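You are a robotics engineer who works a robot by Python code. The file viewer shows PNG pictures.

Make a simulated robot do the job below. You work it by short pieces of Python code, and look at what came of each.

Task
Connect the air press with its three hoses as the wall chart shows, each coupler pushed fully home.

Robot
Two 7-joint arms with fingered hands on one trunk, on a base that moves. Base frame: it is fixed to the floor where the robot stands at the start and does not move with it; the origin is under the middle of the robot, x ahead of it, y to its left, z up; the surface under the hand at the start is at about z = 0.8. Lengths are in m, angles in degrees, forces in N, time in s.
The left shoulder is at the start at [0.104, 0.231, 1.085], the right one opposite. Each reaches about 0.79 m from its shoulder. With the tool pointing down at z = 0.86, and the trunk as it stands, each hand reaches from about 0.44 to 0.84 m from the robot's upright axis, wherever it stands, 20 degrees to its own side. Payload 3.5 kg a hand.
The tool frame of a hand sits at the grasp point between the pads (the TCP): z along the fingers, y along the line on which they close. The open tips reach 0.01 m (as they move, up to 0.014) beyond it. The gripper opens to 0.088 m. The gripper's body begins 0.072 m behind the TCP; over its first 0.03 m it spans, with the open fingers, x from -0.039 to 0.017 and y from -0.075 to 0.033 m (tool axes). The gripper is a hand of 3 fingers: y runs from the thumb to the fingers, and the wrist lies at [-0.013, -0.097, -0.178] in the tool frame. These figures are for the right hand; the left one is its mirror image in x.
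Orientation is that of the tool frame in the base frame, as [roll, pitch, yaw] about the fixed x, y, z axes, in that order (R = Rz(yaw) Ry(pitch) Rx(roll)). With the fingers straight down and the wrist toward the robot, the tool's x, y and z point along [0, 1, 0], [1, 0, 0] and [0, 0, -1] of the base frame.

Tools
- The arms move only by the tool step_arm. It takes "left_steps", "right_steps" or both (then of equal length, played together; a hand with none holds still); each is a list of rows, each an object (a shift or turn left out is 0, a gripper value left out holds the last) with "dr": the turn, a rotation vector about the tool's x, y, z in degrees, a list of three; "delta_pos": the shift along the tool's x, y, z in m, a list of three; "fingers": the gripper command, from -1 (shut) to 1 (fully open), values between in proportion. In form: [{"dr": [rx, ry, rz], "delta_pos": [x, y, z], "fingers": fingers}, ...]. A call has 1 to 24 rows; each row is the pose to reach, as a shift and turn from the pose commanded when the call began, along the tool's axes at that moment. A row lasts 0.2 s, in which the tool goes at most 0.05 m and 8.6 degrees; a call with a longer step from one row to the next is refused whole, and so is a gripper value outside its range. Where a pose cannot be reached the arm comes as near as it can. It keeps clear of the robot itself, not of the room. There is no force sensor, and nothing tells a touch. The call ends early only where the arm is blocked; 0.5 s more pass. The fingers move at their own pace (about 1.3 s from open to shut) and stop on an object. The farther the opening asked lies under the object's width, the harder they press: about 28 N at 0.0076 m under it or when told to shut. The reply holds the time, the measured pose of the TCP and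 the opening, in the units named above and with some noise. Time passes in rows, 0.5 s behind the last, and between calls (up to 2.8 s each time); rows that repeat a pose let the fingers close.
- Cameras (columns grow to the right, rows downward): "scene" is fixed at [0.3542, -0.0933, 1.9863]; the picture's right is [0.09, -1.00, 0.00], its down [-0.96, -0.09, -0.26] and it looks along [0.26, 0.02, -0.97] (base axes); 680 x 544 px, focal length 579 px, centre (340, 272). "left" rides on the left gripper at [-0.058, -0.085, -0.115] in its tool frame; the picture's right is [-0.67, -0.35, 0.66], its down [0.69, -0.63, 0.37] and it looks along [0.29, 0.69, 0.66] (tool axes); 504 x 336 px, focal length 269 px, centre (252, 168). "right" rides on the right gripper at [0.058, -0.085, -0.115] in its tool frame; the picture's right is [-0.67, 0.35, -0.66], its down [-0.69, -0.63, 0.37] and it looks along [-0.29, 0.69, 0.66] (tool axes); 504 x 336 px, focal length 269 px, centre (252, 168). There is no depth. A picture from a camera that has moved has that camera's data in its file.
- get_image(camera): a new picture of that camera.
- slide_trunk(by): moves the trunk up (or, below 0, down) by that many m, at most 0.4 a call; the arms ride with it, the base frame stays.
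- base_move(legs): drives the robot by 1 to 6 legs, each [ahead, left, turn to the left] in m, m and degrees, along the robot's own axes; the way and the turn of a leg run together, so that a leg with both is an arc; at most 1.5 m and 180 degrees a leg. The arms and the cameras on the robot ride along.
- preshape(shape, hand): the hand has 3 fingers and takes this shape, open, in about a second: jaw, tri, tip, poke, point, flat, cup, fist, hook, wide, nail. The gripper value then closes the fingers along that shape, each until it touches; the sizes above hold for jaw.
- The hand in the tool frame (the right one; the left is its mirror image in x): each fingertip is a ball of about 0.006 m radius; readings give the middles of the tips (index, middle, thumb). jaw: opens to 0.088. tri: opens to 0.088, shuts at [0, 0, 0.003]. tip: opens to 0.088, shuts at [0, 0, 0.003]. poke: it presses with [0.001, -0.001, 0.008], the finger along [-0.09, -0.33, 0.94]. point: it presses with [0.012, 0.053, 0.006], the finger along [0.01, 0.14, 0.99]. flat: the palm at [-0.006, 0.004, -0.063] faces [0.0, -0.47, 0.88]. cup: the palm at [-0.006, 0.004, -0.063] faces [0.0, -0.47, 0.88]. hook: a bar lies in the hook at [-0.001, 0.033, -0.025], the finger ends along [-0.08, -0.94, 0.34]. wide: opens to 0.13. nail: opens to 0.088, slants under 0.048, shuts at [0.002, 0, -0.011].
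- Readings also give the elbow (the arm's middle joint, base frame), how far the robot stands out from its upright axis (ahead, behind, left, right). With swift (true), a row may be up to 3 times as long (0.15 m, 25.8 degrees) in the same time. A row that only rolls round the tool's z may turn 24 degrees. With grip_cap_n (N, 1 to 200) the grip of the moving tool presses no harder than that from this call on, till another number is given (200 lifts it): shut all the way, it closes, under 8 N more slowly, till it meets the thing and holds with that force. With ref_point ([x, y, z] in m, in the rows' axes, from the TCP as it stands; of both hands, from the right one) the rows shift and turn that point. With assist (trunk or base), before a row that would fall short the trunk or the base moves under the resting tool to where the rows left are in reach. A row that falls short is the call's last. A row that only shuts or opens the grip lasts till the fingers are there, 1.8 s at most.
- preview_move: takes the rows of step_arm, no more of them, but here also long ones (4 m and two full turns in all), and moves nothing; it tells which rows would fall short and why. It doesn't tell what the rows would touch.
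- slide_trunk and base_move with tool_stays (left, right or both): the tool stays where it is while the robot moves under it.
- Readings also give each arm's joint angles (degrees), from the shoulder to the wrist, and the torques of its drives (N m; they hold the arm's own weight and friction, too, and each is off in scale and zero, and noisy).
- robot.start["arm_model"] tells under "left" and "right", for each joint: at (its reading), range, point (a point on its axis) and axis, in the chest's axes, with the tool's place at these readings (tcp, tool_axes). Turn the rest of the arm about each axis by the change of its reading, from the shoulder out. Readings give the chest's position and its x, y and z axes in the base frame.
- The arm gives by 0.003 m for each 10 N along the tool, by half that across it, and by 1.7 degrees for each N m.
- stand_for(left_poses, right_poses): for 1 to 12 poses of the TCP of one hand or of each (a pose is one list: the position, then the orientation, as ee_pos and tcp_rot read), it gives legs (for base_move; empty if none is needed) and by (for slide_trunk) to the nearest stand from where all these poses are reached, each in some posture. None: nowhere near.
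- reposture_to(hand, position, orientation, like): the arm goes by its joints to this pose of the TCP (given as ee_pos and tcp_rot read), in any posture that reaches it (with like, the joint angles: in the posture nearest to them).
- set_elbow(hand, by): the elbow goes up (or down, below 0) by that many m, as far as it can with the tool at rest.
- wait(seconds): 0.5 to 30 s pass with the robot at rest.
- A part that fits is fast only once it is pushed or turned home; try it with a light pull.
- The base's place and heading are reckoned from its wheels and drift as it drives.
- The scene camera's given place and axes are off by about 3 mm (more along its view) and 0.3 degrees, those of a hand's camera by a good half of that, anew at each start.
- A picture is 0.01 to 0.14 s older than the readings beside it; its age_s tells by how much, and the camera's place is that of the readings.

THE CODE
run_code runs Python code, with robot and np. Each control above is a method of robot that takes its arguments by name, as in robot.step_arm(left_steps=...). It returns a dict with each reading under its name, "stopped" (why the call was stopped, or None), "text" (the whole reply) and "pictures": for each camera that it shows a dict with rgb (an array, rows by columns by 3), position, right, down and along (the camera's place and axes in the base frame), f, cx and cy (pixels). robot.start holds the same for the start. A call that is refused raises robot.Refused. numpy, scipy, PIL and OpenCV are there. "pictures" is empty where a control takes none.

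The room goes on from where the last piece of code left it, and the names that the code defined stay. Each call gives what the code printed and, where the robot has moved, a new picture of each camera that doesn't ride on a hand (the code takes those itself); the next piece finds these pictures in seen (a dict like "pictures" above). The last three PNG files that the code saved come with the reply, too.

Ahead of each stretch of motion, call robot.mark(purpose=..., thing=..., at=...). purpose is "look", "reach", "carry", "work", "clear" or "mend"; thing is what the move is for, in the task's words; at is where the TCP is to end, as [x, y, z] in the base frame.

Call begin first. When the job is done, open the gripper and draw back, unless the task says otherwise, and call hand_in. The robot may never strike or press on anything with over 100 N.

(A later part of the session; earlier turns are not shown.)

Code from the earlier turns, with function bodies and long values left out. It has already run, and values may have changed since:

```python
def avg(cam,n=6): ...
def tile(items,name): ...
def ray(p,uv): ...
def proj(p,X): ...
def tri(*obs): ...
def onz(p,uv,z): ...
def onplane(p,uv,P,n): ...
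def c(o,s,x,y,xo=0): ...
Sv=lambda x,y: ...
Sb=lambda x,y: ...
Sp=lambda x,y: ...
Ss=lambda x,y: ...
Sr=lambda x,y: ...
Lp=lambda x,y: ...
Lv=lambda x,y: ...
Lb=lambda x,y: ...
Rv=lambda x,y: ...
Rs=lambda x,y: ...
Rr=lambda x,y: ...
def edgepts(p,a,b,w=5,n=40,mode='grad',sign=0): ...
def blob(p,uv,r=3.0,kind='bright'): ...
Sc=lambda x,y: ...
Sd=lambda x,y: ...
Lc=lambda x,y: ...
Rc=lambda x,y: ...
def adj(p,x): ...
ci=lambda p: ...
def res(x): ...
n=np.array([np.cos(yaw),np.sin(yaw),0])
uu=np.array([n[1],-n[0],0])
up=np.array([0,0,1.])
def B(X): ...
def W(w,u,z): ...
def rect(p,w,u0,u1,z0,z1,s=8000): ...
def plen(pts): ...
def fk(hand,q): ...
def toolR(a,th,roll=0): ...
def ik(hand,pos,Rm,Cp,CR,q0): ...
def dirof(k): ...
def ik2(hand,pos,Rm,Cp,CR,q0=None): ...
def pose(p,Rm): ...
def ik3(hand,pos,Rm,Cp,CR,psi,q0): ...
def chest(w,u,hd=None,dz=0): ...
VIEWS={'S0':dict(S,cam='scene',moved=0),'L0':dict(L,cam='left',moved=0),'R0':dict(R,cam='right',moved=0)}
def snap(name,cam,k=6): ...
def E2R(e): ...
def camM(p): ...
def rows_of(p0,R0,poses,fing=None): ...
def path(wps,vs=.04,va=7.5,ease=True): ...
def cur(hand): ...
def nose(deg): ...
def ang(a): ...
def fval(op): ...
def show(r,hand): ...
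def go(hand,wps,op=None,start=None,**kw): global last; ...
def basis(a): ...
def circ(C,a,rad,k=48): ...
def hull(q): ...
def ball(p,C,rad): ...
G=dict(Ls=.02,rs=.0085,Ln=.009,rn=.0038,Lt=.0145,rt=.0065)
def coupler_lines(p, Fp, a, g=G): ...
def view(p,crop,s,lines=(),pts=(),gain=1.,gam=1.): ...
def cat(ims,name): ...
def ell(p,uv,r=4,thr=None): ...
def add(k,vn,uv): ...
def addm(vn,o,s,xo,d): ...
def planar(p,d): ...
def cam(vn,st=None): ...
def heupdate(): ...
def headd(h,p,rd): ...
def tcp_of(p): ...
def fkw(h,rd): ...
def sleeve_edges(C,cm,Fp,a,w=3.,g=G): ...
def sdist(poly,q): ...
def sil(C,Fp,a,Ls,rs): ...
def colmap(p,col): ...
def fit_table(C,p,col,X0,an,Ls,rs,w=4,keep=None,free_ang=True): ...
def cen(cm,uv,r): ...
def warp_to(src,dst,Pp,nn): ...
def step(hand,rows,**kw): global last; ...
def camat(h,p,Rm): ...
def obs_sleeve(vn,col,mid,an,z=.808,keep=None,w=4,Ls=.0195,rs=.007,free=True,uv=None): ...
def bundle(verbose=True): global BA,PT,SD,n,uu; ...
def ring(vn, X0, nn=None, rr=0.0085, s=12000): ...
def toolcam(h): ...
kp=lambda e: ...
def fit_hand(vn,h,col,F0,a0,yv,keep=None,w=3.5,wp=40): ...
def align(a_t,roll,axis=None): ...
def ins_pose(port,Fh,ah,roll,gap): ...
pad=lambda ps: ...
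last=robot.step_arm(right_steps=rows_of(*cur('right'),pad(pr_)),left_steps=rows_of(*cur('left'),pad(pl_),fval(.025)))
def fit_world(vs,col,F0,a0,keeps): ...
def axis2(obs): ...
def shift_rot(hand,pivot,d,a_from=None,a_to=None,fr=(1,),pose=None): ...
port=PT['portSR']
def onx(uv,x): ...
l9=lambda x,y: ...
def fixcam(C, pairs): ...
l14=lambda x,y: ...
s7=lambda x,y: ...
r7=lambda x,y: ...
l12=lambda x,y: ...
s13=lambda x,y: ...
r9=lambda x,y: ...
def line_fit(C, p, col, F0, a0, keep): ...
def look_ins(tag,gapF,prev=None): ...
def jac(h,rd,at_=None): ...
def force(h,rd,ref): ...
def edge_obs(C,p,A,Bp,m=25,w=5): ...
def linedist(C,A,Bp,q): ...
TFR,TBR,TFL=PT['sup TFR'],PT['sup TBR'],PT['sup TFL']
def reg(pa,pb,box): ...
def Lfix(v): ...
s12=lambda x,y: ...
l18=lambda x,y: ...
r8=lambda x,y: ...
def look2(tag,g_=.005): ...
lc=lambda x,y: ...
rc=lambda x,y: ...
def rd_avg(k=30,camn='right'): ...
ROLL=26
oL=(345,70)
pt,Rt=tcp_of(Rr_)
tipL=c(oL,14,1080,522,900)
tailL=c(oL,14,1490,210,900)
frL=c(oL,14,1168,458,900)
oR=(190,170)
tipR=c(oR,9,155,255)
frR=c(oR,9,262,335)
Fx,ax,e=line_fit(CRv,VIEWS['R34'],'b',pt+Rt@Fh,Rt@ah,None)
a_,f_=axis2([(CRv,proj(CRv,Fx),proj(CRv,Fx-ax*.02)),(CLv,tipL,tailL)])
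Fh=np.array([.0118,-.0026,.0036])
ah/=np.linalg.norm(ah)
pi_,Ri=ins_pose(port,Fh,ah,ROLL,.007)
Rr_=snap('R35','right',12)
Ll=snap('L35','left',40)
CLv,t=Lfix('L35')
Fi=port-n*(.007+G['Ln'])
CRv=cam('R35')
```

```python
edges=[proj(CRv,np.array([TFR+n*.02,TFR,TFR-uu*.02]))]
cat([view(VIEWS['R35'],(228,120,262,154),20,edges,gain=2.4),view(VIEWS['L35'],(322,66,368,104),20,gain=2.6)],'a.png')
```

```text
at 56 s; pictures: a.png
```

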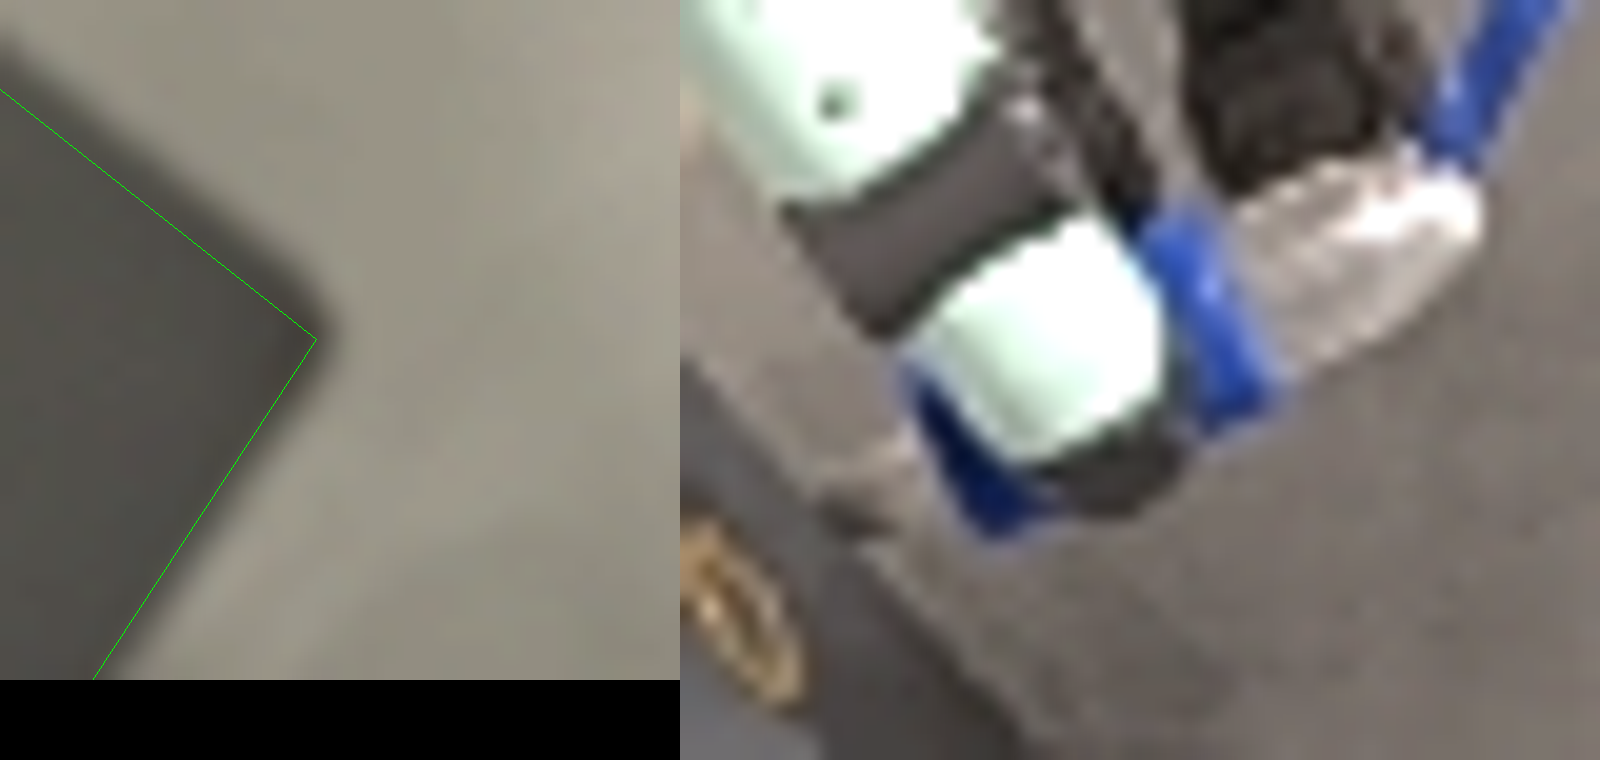

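```python
CRf=fixcam(CRv,[(TFR,c((228,120),20,352,315))])
pt,Rt=tcp_of(VIEWS['R35'])
Fx,ax,e=line_fit(CRf,VIEWS['R35'],'b',pt+Rt@Fh,Rt@ah,None)
o2=(322,66)
a_,f_=axis2([(CRf,proj(CRf,Fx),proj(CRf,Fx-ax*.02)),(CLv,c(o2,20,947,455,680),c(o2,20,1452,185,680))])
print('axis',B(a_),ang(a_),np.degrees(np.arcsin(a_[2])),'tool',Rt.T@a_)
FL=tri((CRf,proj(CRf,Fx)),(CLv,c(o2,20,947,455,680)));print(B(FL[0]),FL[1])
Fc=f_(FL[0]@n);tipc=Fc+a_*G['Ln'];print('front',B(Fc),'tip',B(tipc),'to port',B(port-tipc),'tool',Rt.T@(Fc-pt))
cat([view(VIEWS['L35'],(316,64,366,108),16,coupler_lines(CLv,Fc,a_),[proj(CLv,port)],gain=2.6),view(VIEWS['R35'],(185,170,275,250),9,coupler_lines(CRf,Fc,a_),gain=2.2)],'a.png')
```

```text
cam fix mm [-0.7  0.5  0. ] [-0.01 -0.02 -0.  ] res [-0.  0.]
axis [0.993  0.0034 0.1185] -0.19724694596776648 6.80340865015761 tool [ 0.9891 -0.1471 -0.0097]
[0.6956 0.3226 0.8423] [array([-0.4, -0. ]), array([ 0.1, -0.1])]
front [0.6956 0.3228 0.842 ] tip [0.7043 0.3228 0.8431] to port [ 0.0082 -0.0004 -0.0018] tool [ 0.0131 -0.0053  0.0009]
at 56 s; pictures: a.png
```

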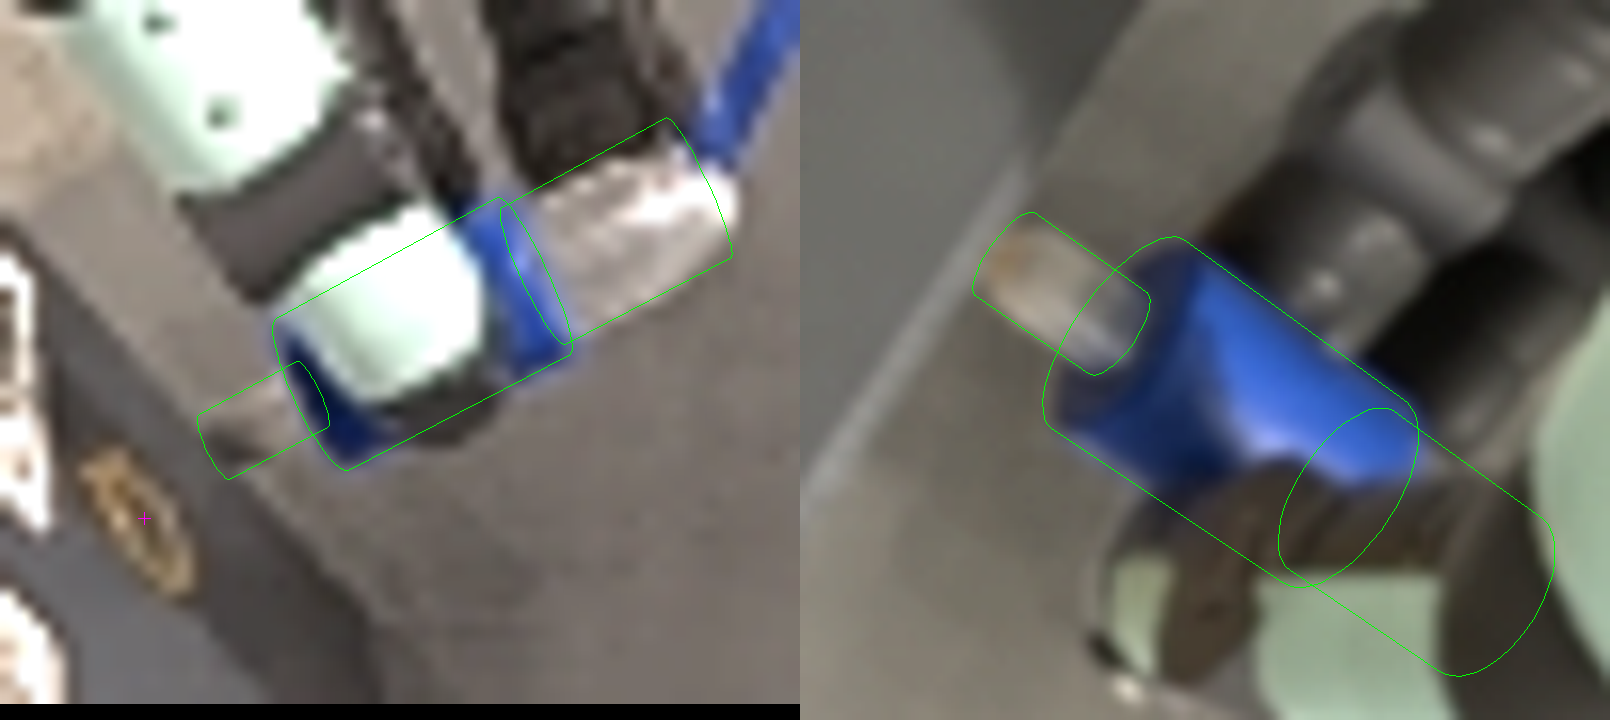

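```python
aim=port+up*.0003+uu*.0002
robot.mark(purpose='work',thing='blue hose coupler into SUPPLY LOW',at=[float(v) for v in aim-n*.019])
REF=[last]
rows=shift_rot('right',tipc,aim-n*.002-tipc,a_,n,fr=((.6,.4),(1,1)),pose=(pt,Rt))
step('right',rows);REF.append(last)
Rr_=snap('R36','right',12);Ll=snap('L36','left',40);CLv,t=Lfix('L36');print(t,B(tcp_of(Rr_)[0]))
CRv=cam('R36');edges=[proj(CRv,np.array([TFR+n*.02,TFR,TFR-uu*.02]))];q=proj(CRv,TFR).astype(int);print(q)
Fi=aim-n*(.002+G['Ln'])
cat([view(Ll,(316,68,362,108),20,coupler_lines(CLv,Fi,n),[proj(CLv,port)],gain=2.6),view(Rr_,(200,130,280,235),9,coupler_lines(CRv,Fi,n)+edges,gain=2.2)],'a.png')
cat([view(Rr_,(q[0]-17,q[1]-17,q[0]+17,q[1]+17),20,edges,gain=2.4),view(Ll,(316,68,362,108),20,gain=2.6)],'b.png')
```

```text
t 57.3 stopped None right B [0.6888 0.3254 0.8429] rot [-154.7, 4.4, -23.2] open 0.0096 
 tips [[0.0048, 0.0093, 0.0054], [-0.0088, 0.0096, 0.0033], [-0.0003, -0.0134, 0.0018]] 
 q [98.0, 79.0, -98.0, 75.1, 127.4, -97.2, 142.8] elbow [0.415 0.352 1.126] tq [7.72, 5.3, 4.98, -2.02, 0.02, -0.24, -0.03] chest [0.1892, 0.0654, 1.0671]
[-0.0032  0.5156] [0.6866 0.3256 0.8431]
[260 148]
at 57 s; pictures: scene, a.png, b.png
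```

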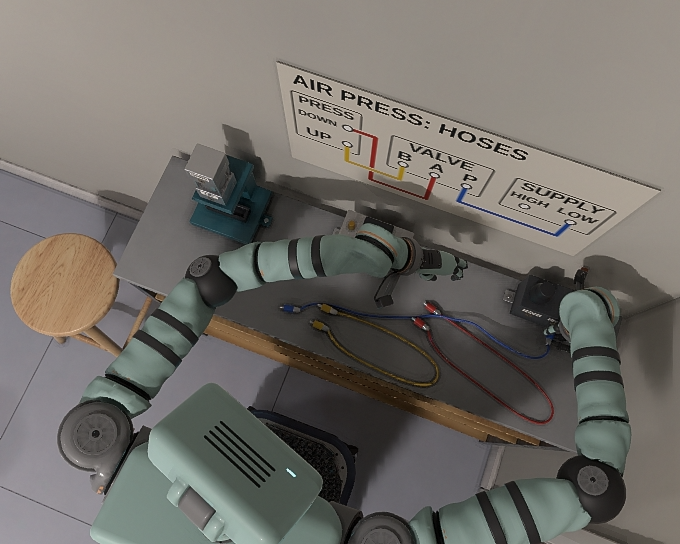

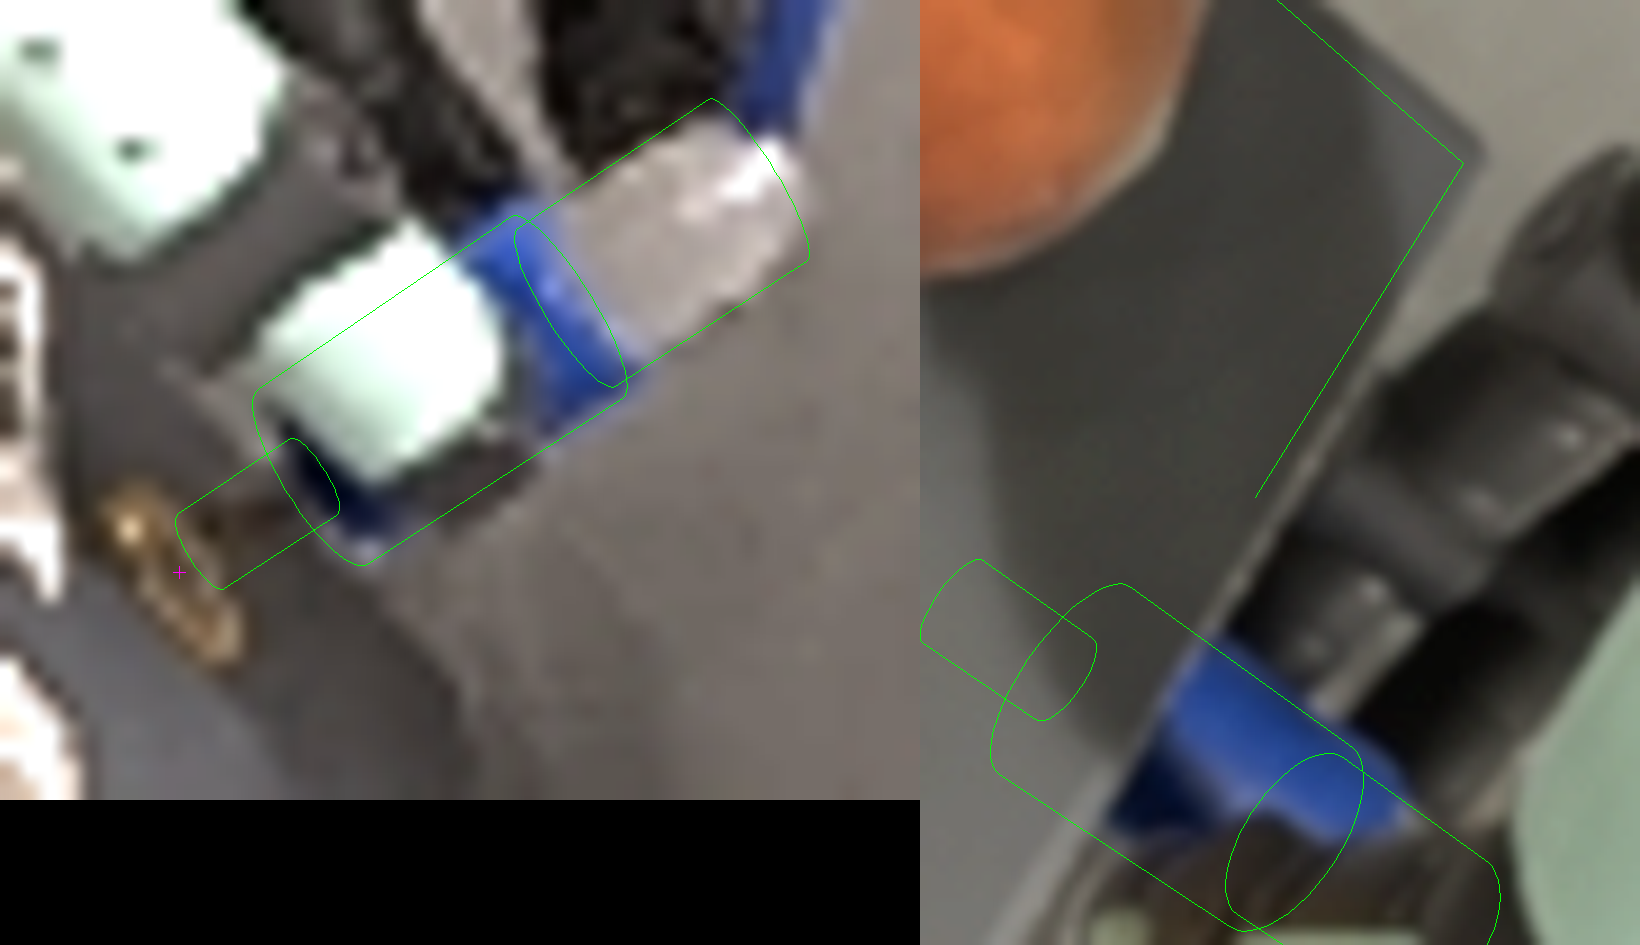

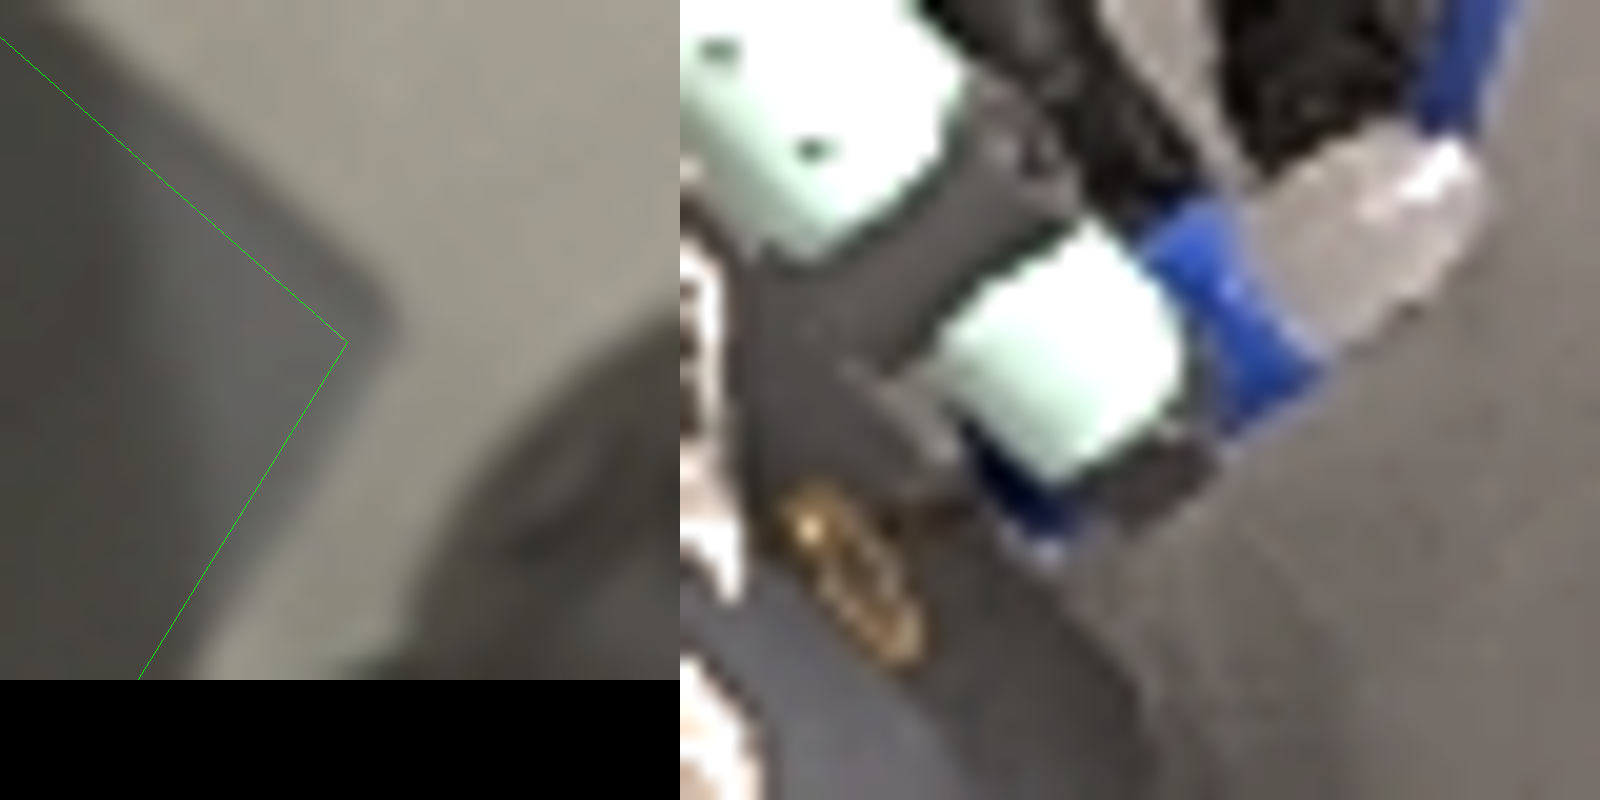

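```python
CRf=fixcam(CRv,[(TFR,c((q[0]-17,q[1]-17),20,413,308))])
pt2,Rt2=tcp_of(VIEWS['R36'])
edge_pts=proj(CRf,np.array([TFR,TFR-uu*.05]));ed=edge_pts[1]-edge_pts[0];en=np.array([ed[1],-ed[0]])/np.linalg.norm(ed);en*=np.sign(en[0])
keep=lambda e:((e[:,:2]-edge_pts[0])@en>2.5)
Fx,ax,e=line_fit(CRf,VIEWS['R36'],'b',Fi-n*.0013,n,keep)
o2=(316,68)
a_,f_=axis2([(CRf,proj(CRf,Fx),proj(CRf,Fx-ax*.02)),(CLv,c(o2,20,992,478,680),c(o2,20,1462,155,680))])
print('axis',B(a_),ang(a_),np.degrees(np.arcsin(a_[2])))
for w_ in (.69,.70,.7125):print(B(f_(w_)-aim))
cat([view(VIEWS['R36'],(200,170,280,235),12,coupler_lines(CRf,aim-n*.012,n),pts=e[:,:2],gain=2.4)],'a.png')
print(force('right',last,REF[:1]))
```

```text
cam fix mm [-1.3  0.7  0.1] [-0.02 -0.04 -0.  ] res [-0.1  0. ]
axis [ 0.9992  0.0256 -0.0309] -1.466819173061647 -1.769723613908609
[-0.0225 -0.0009  0.0007]
[-0.0125 -0.0006  0.0004]
[-0.     -0.0003 -0.    ]
[-1.2  0.   2.5]
at 57 s; pictures: a.png
```

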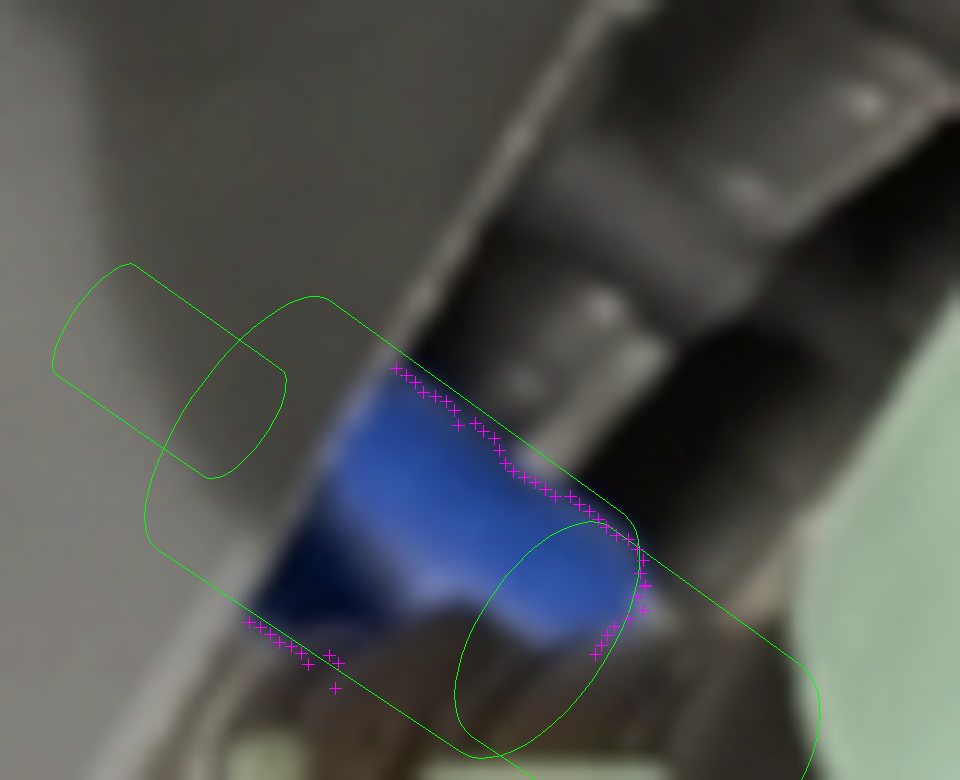

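```python
def tr_rows(h,ds):
    p,Rt=cur(h);return [{'delta_pos':[float(v) for v in Rt.T@W(*d)]} for d in ds]
step('right',tr_rows('right',[(.002,.0006,-.0001),(.0055,.0006,-.0001),(.0088,.0006,-.0001)]))
print('force',force('right',last,REF[1:2]))
Rr_=snap('R37','right',12);Ll=snap('L37','left',40);CLv,t=Lfix('L37');print(t,B(tcp_of(Rr_)[0]))
Fi=aim-n*.005
cat([view(Ll,(316,68,362,108),20,coupler_lines(CLv,Fi,n),[proj(CLv,port)],gain=2.6),view(Rr_,(200,150,290,235),9,gain=2.2)],'a.png')
```

```text
t 58.3 stopped None right B [0.6984 0.3261 0.8428] rot [-154.7, 4.4, -23.1] open 0.0097 
 tips [[0.0048, 0.0093, 0.0054], [-0.009, 0.0106, 0.0026], [-0.0008, -0.0129, 0.0035]] 
 q [97.7, 77.1, -97.7, 71.6, 128.0, -97.7, 141.4] elbow [0.421 0.347 1.126] tq [8.64, 3.94, 5.73, -2.47, -0.27, 0.95, 0.18] chest [0.1884, 0.0643, 1.0679]
force [ 8.  -0.2 -3.5]
[-0.1427  0.8959] [0.6937 0.3251 0.8433]
at 58 s; pictures: scene, a.png
```

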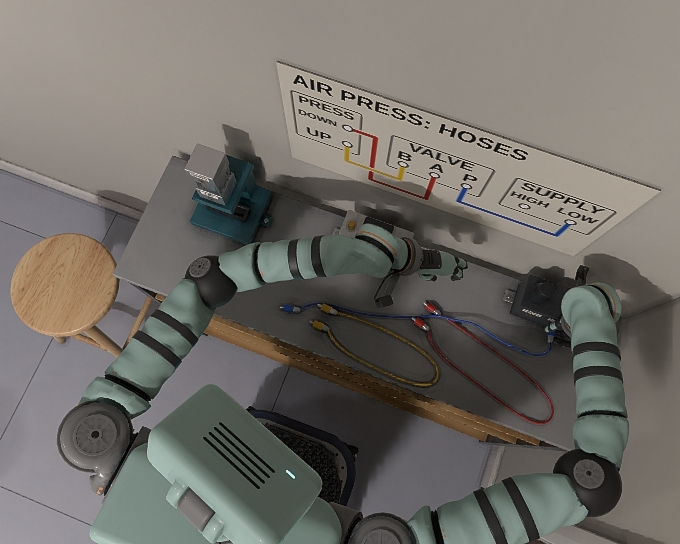

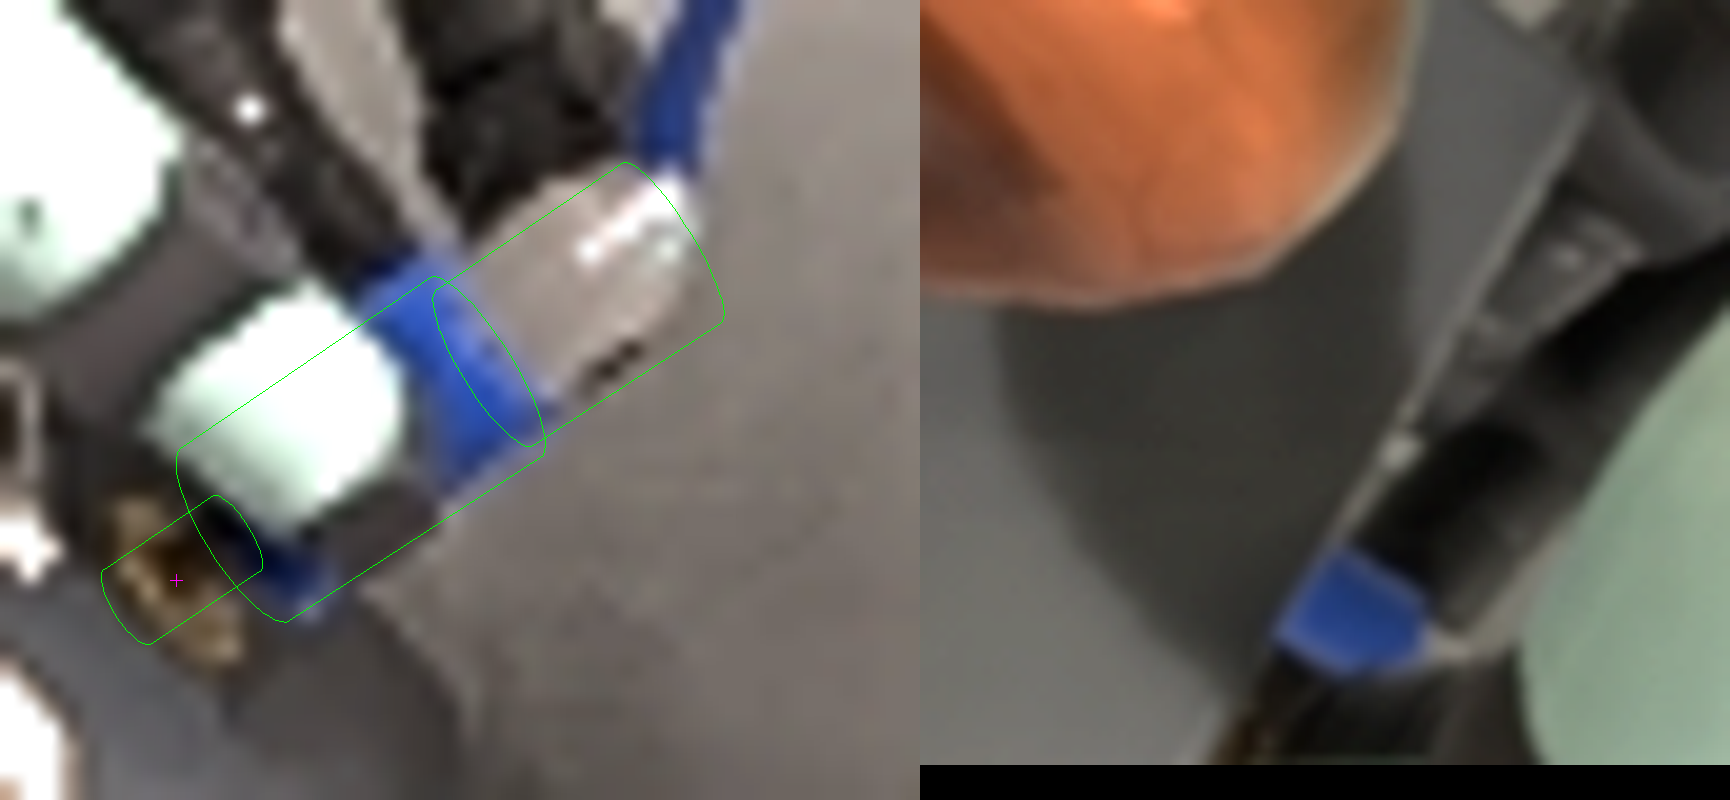

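```python
Ss_=snap('S37','scene',20)
CRv=cam('R37');edges=[proj(CRv,np.array([TFR+n*.02,TFR,TFR-uu*.08]))]
eL=[proj(CLv,np.array([PT['sup TFL'],TFR,PT['sup BFR']]))]
cat([view(VIEWS['R37'],(190,110,400,290),5,edges,gain=2.2),view(VIEWS['L37'],(290,30,370,120),10,eL,gain=2.2)],'a.png')
cat([view(VIEWS['R35'],(190,110,400,290),5,gain=2.2),view(VIEWS['L35'],(290,30,370,120),10,gain=2.2)],'b.png')
```

```text
at 58 s; pictures: a.png, b.png
```

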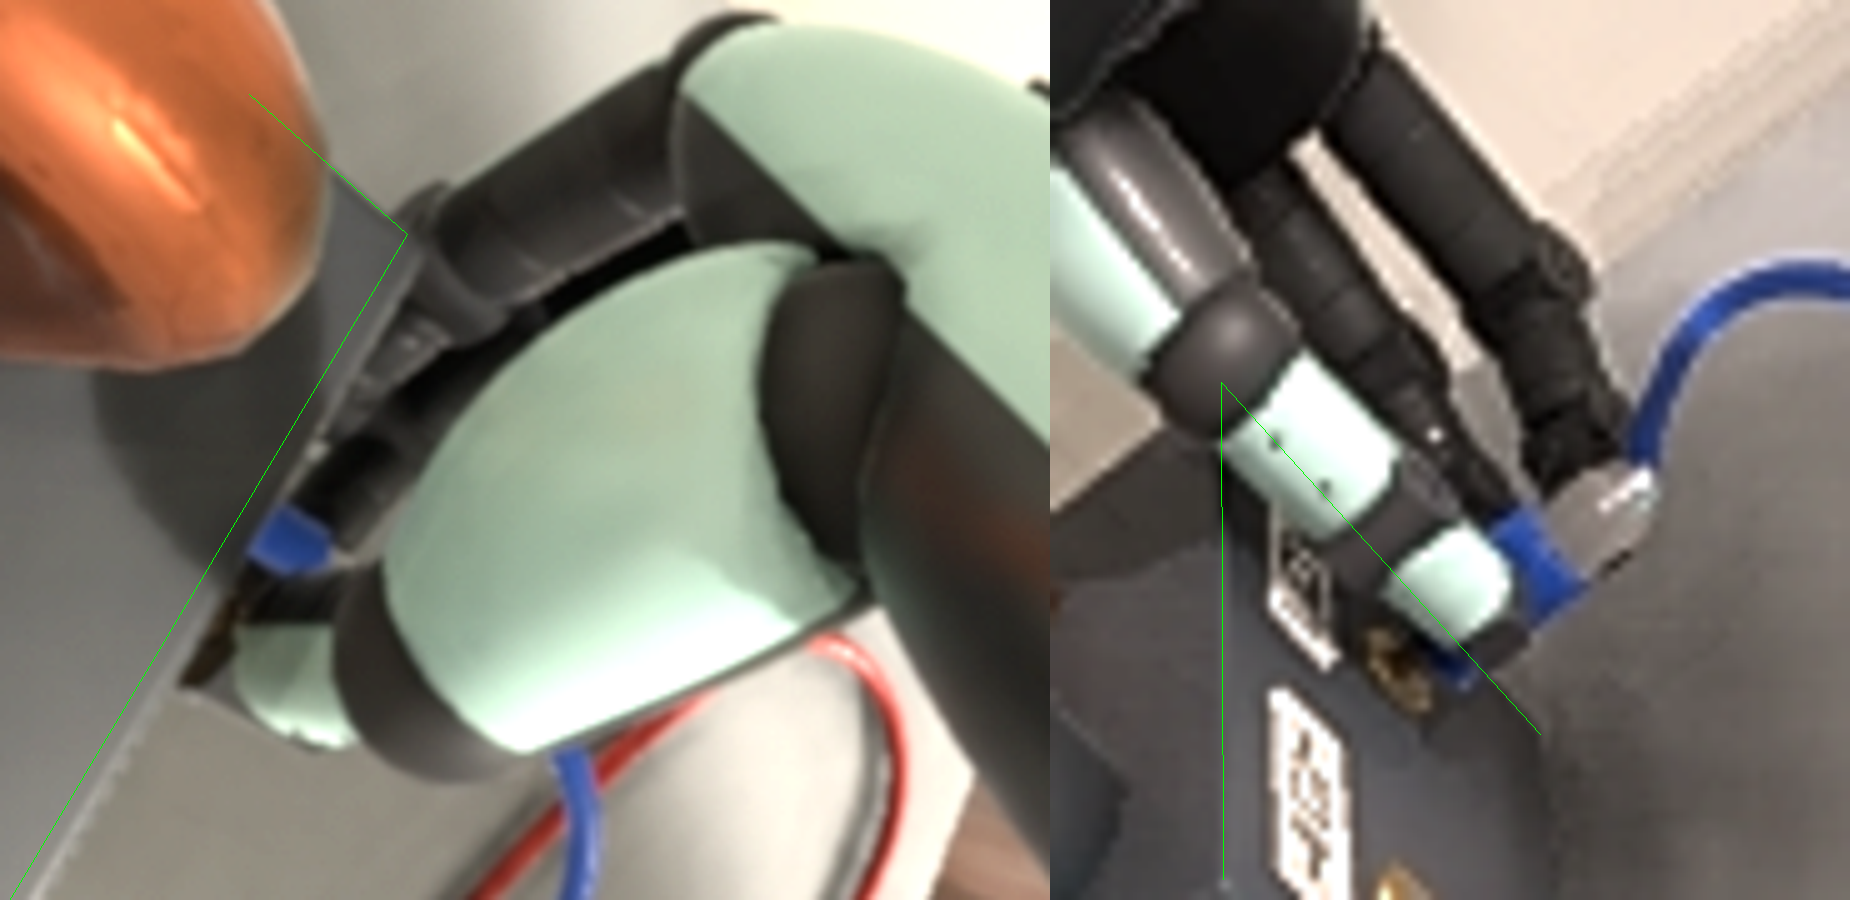

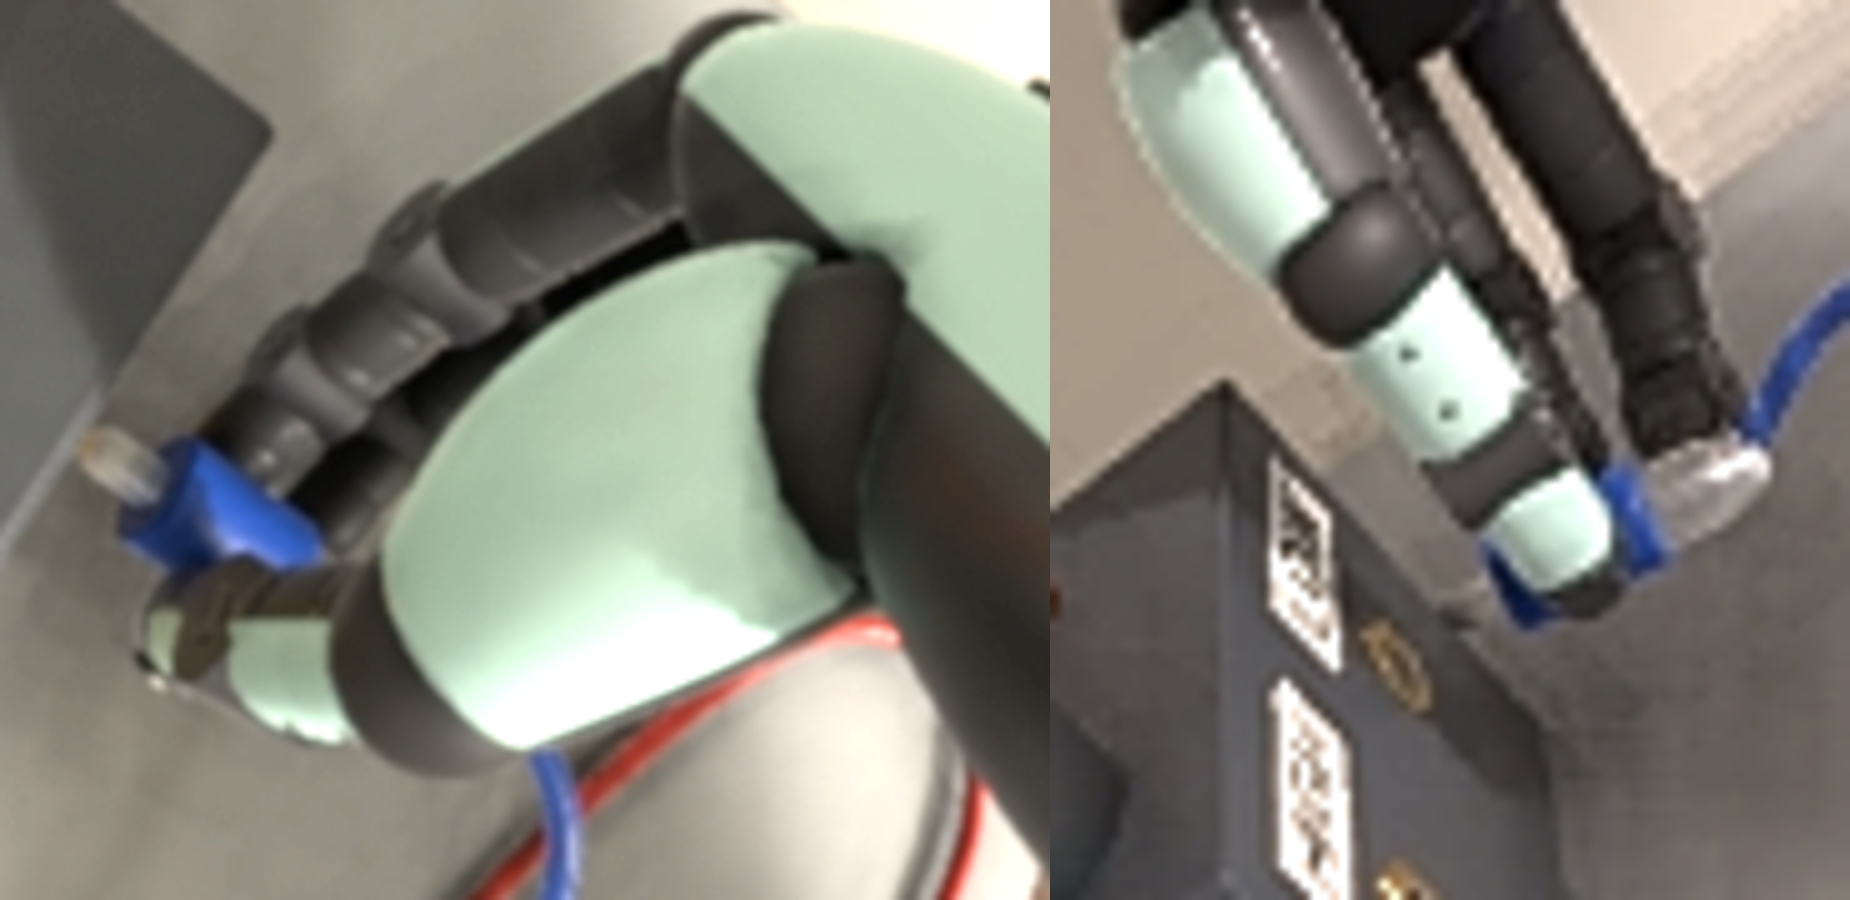

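```python
for vn in ['L15','L22','L24','L25','L26','L33','L35','L36','L37']:
    print(vn,[reg(VIEWS['L35'],VIEWS[vn],b).round(2).tolist() for b in [(308,99,324,126),(320,113,336,130),(310,160,335,185),(60,20,120,50),(400,240,440,305)]])
```

```text
L15 [[0.01, -0.55], [-0.03, -0.54], [0.04, -0.63], [-0.12, -0.88], [-0.14, -0.85]]
L22 [[0.04, -0.19], [0.03, -0.26], [0.1, -0.22], [-0.11, -0.32], [1.23, -0.16]]
L24 [[-0.31, 0.82], [-0.38, 0.87], [-0.26, 0.45], [-0.22, 1.17], [0.35, 0.79]]
L25 [[-0.76, 1.33], [-0.75, 1.48], [-0.54, 1.03], [0.16, 2.51], [-0.65, 1.22]]
L26 [[-0.33, 0.81], [-0.32, 0.94], [-0.24, 0.55], [-0.34, 1.38], [0.39, 0.99]]
L33 [[0.01, 0.14], [-0.92, -0.16], [-0.04, 0.06], [-0.15, 0.1], [-0.17, 0.24]]
L35 [[0.0, 0.0], [-0.0, 0.0], [0.0, 0.0], [-0.0, -0.0], [-0.0, -0.0]]
L36 [[-0.04, 0.18], [-0.09, 0.2], [-0.07, 0.05], [-0.23, 0.17], [-0.01, 0.24]]
L37 [[-0.18, 0.58], [-0.21, 0.71], [-0.24, 0.2], [-0.01, 0.76], [-0.43, 0.13]]
at 58 s; pictures: none, as the robot has not moved
```

```python
q=proj(CRv,TFR).astype(int);print(q)
cat([view(VIEWS['R37'],(q[0]-17,q[1]-17,q[0]+17,q[1]+17),20,edges,gain=2.8),view(VIEWS['L37'],(316,68,362,108),20,gain=2.6)],'a.png')
cat([view(VIEWS[v],(220,195,275,240),14,gain=2.8) for v in('R36','R37')],'b.png')
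print(reg(VIEWS['R36'],VIEWS['R37'],(244,208,262,228)))
```

```text
[271 156]
[1.181  0.1206]
at 58 s; pictures: a.png, b.png
```

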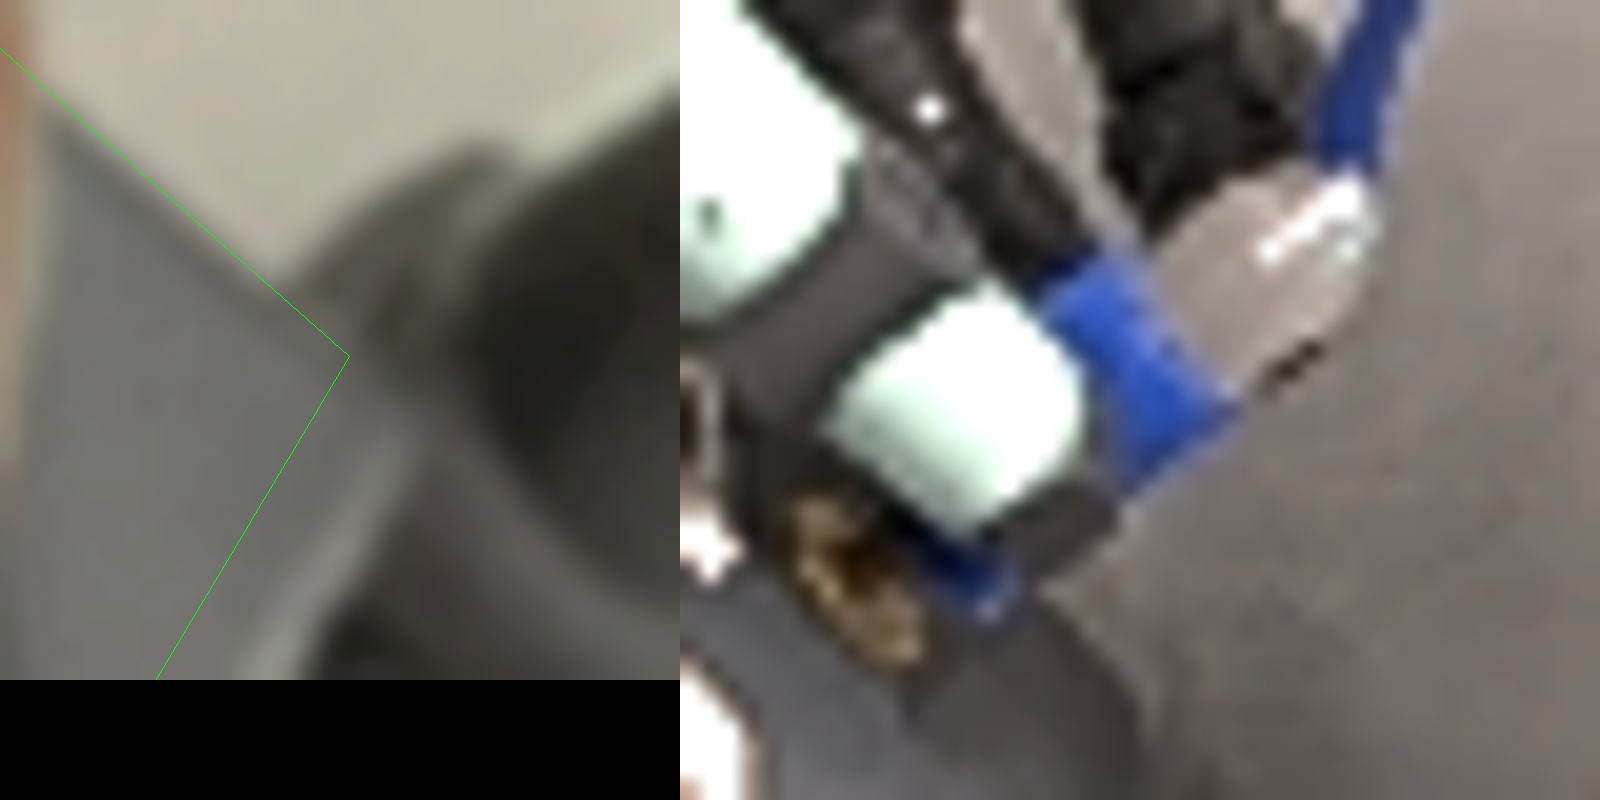

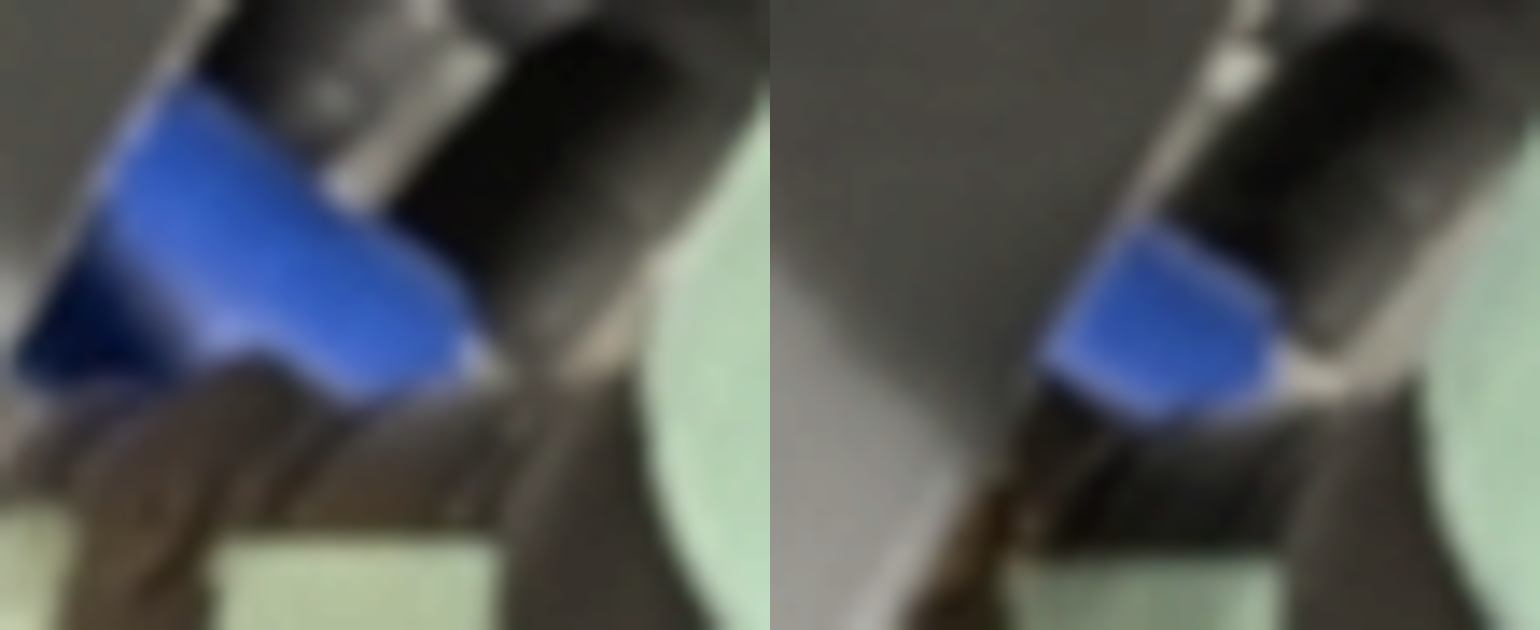

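```python
ds=[]
for k in range(8):
    a=np.radians(225+k*51.4);r_=.0012 if k<7 else 0
    ds.append((.0004*min(k+1,5),-.0005+r_*np.cos(a),-.0004+r_*np.sin(a)))
step('right',tr_rows('right',ds),grip_cap_n=8)
print('force',force('right',last,REF[1:2]))
Rr_=snap('R38','right',12);Ll=snap('L38','left',40);CLv,t=Lfix('L38');print(t,B(tcp_of(Rr_)[0]))
Fi=aim-n*.005
cat([view(Ll,(316,68,362,108),20,coupler_lines(CLv,Fi,n),[proj(CLv,port)],gain=2.6),view(Rr_,(220,150,310,235),9,gain=2.2)],'a.png')
```

```text
t 60.1 stopped None right B [0.6998 0.324  0.8436] rot [-155.0, 4.4, -23.2] open 0.0096 
 tips [[0.0051, 0.0079, 0.0045], [-0.0104, 0.0104, 0.0023], [-0.0008, -0.0125, 0.0019]] 
 q [97.7, 76.6, -97.6, 71.1, 128.0, -97.9, 141.5] elbow [0.426 0.343 1.122] tq [9.33, 3.9, 6.43, -2.24, -0.16, 1.4, 0.14] chest [0.1879, 0.0643, 1.0679]
force [ 9.9 -1.3 -3.2]
[-0.1804  1.0488] [0.6967 0.3251 0.8419]
at 60 s; pictures: scene, a.png
```

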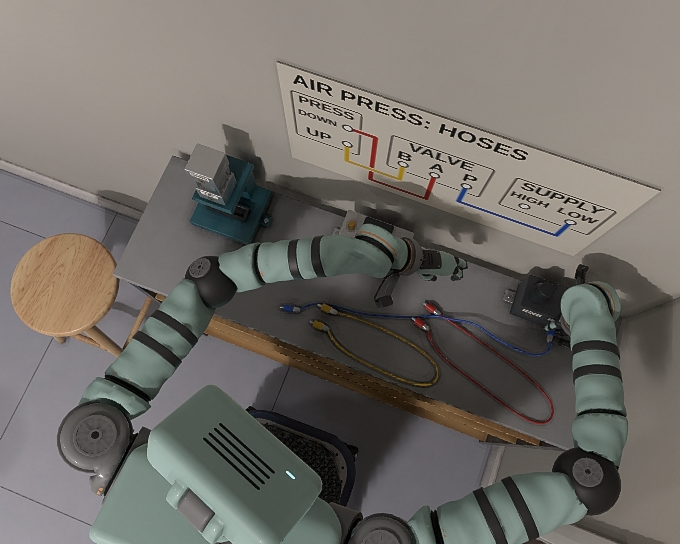

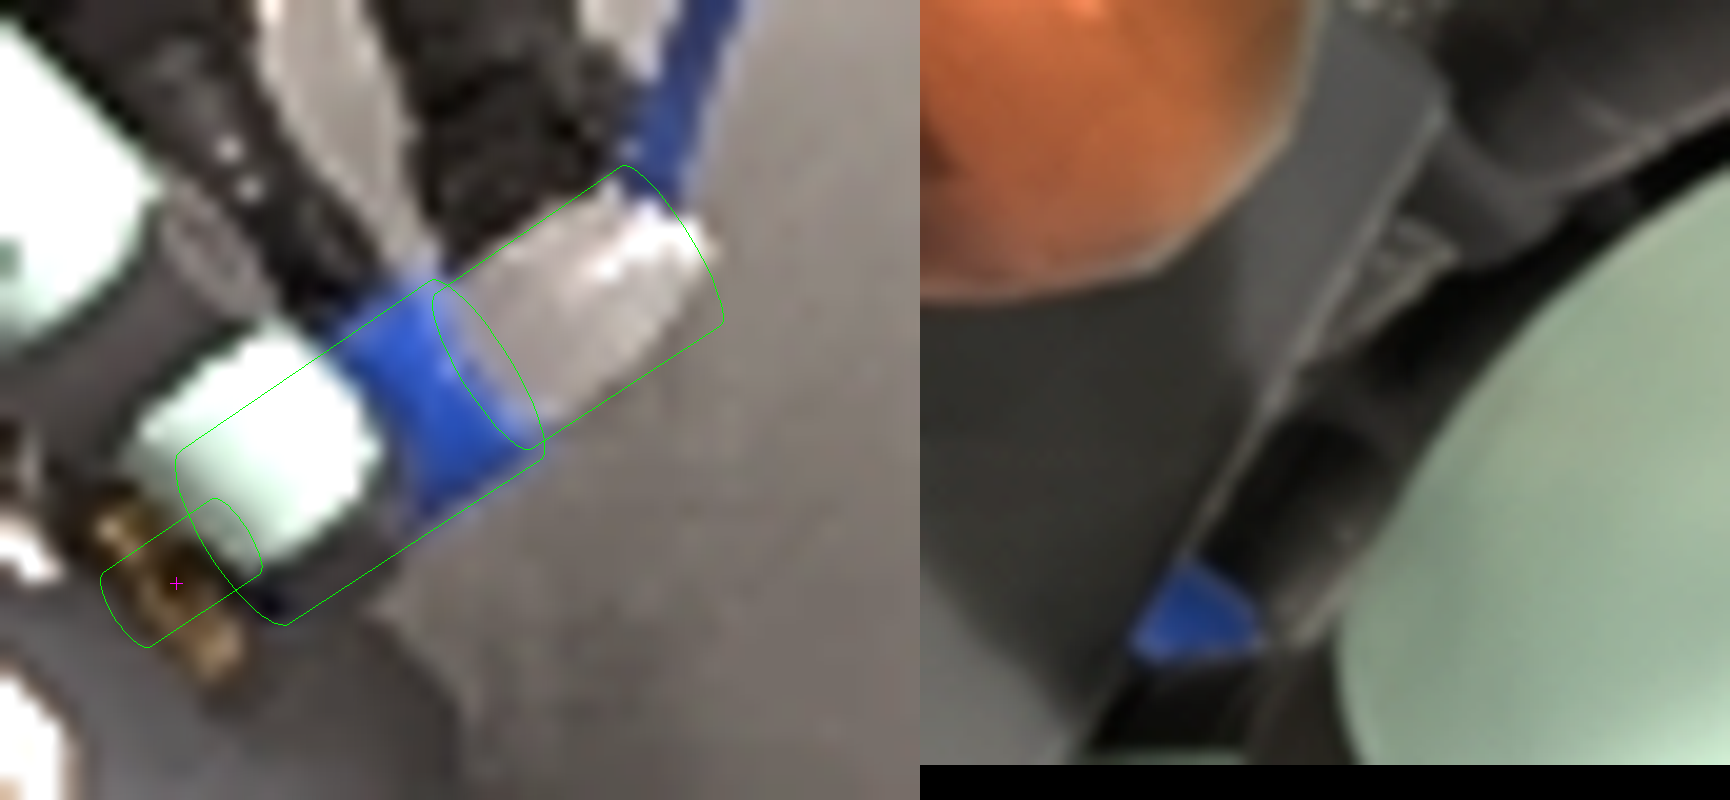

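```python
step('right',tr_rows('right',[(-.003,0,0),(-.0055,0,0)]))
print('force',force('right',last,REF[1:2]))
Rr_=snap('R39','right',12);Ll=snap('L39','left',40);CLv,t=Lfix('L39');print(t,B(tcp_of(Rr_)[0]))
cat([view(Ll,(316,68,362,108),20,coupler_lines(CLv,Fi,n),[proj(CLv,port)],gain=2.6),view(Rr_,(220,150,310,235),9,gain=2.2)],'a.png')
```

```text
t 60.8 stopped None right B [0.6963 0.3246 0.8423] rot [-154.9, 4.3, -23.0] open 0.0096 
 tips [[0.0051, 0.0079, 0.0045], [-0.0095, 0.0096, 0.0024], [0.0022, -0.0134, 0.0033]] 
 q [97.7, 77.7, -97.6, 72.9, 127.5, -97.3, 142.0] elbow [0.423 0.345 1.126] tq [6.41, 5.9, 4.08, -1.41, -0.08, -0.49, -0.02] chest [0.1906, 0.0645, 1.0675]
force [-1.3  0.8 -1.8]
[ 0.2097 -0.2759] [0.6942 0.3235 0.842 ]
at 61 s; pictures: scene, a.png
```

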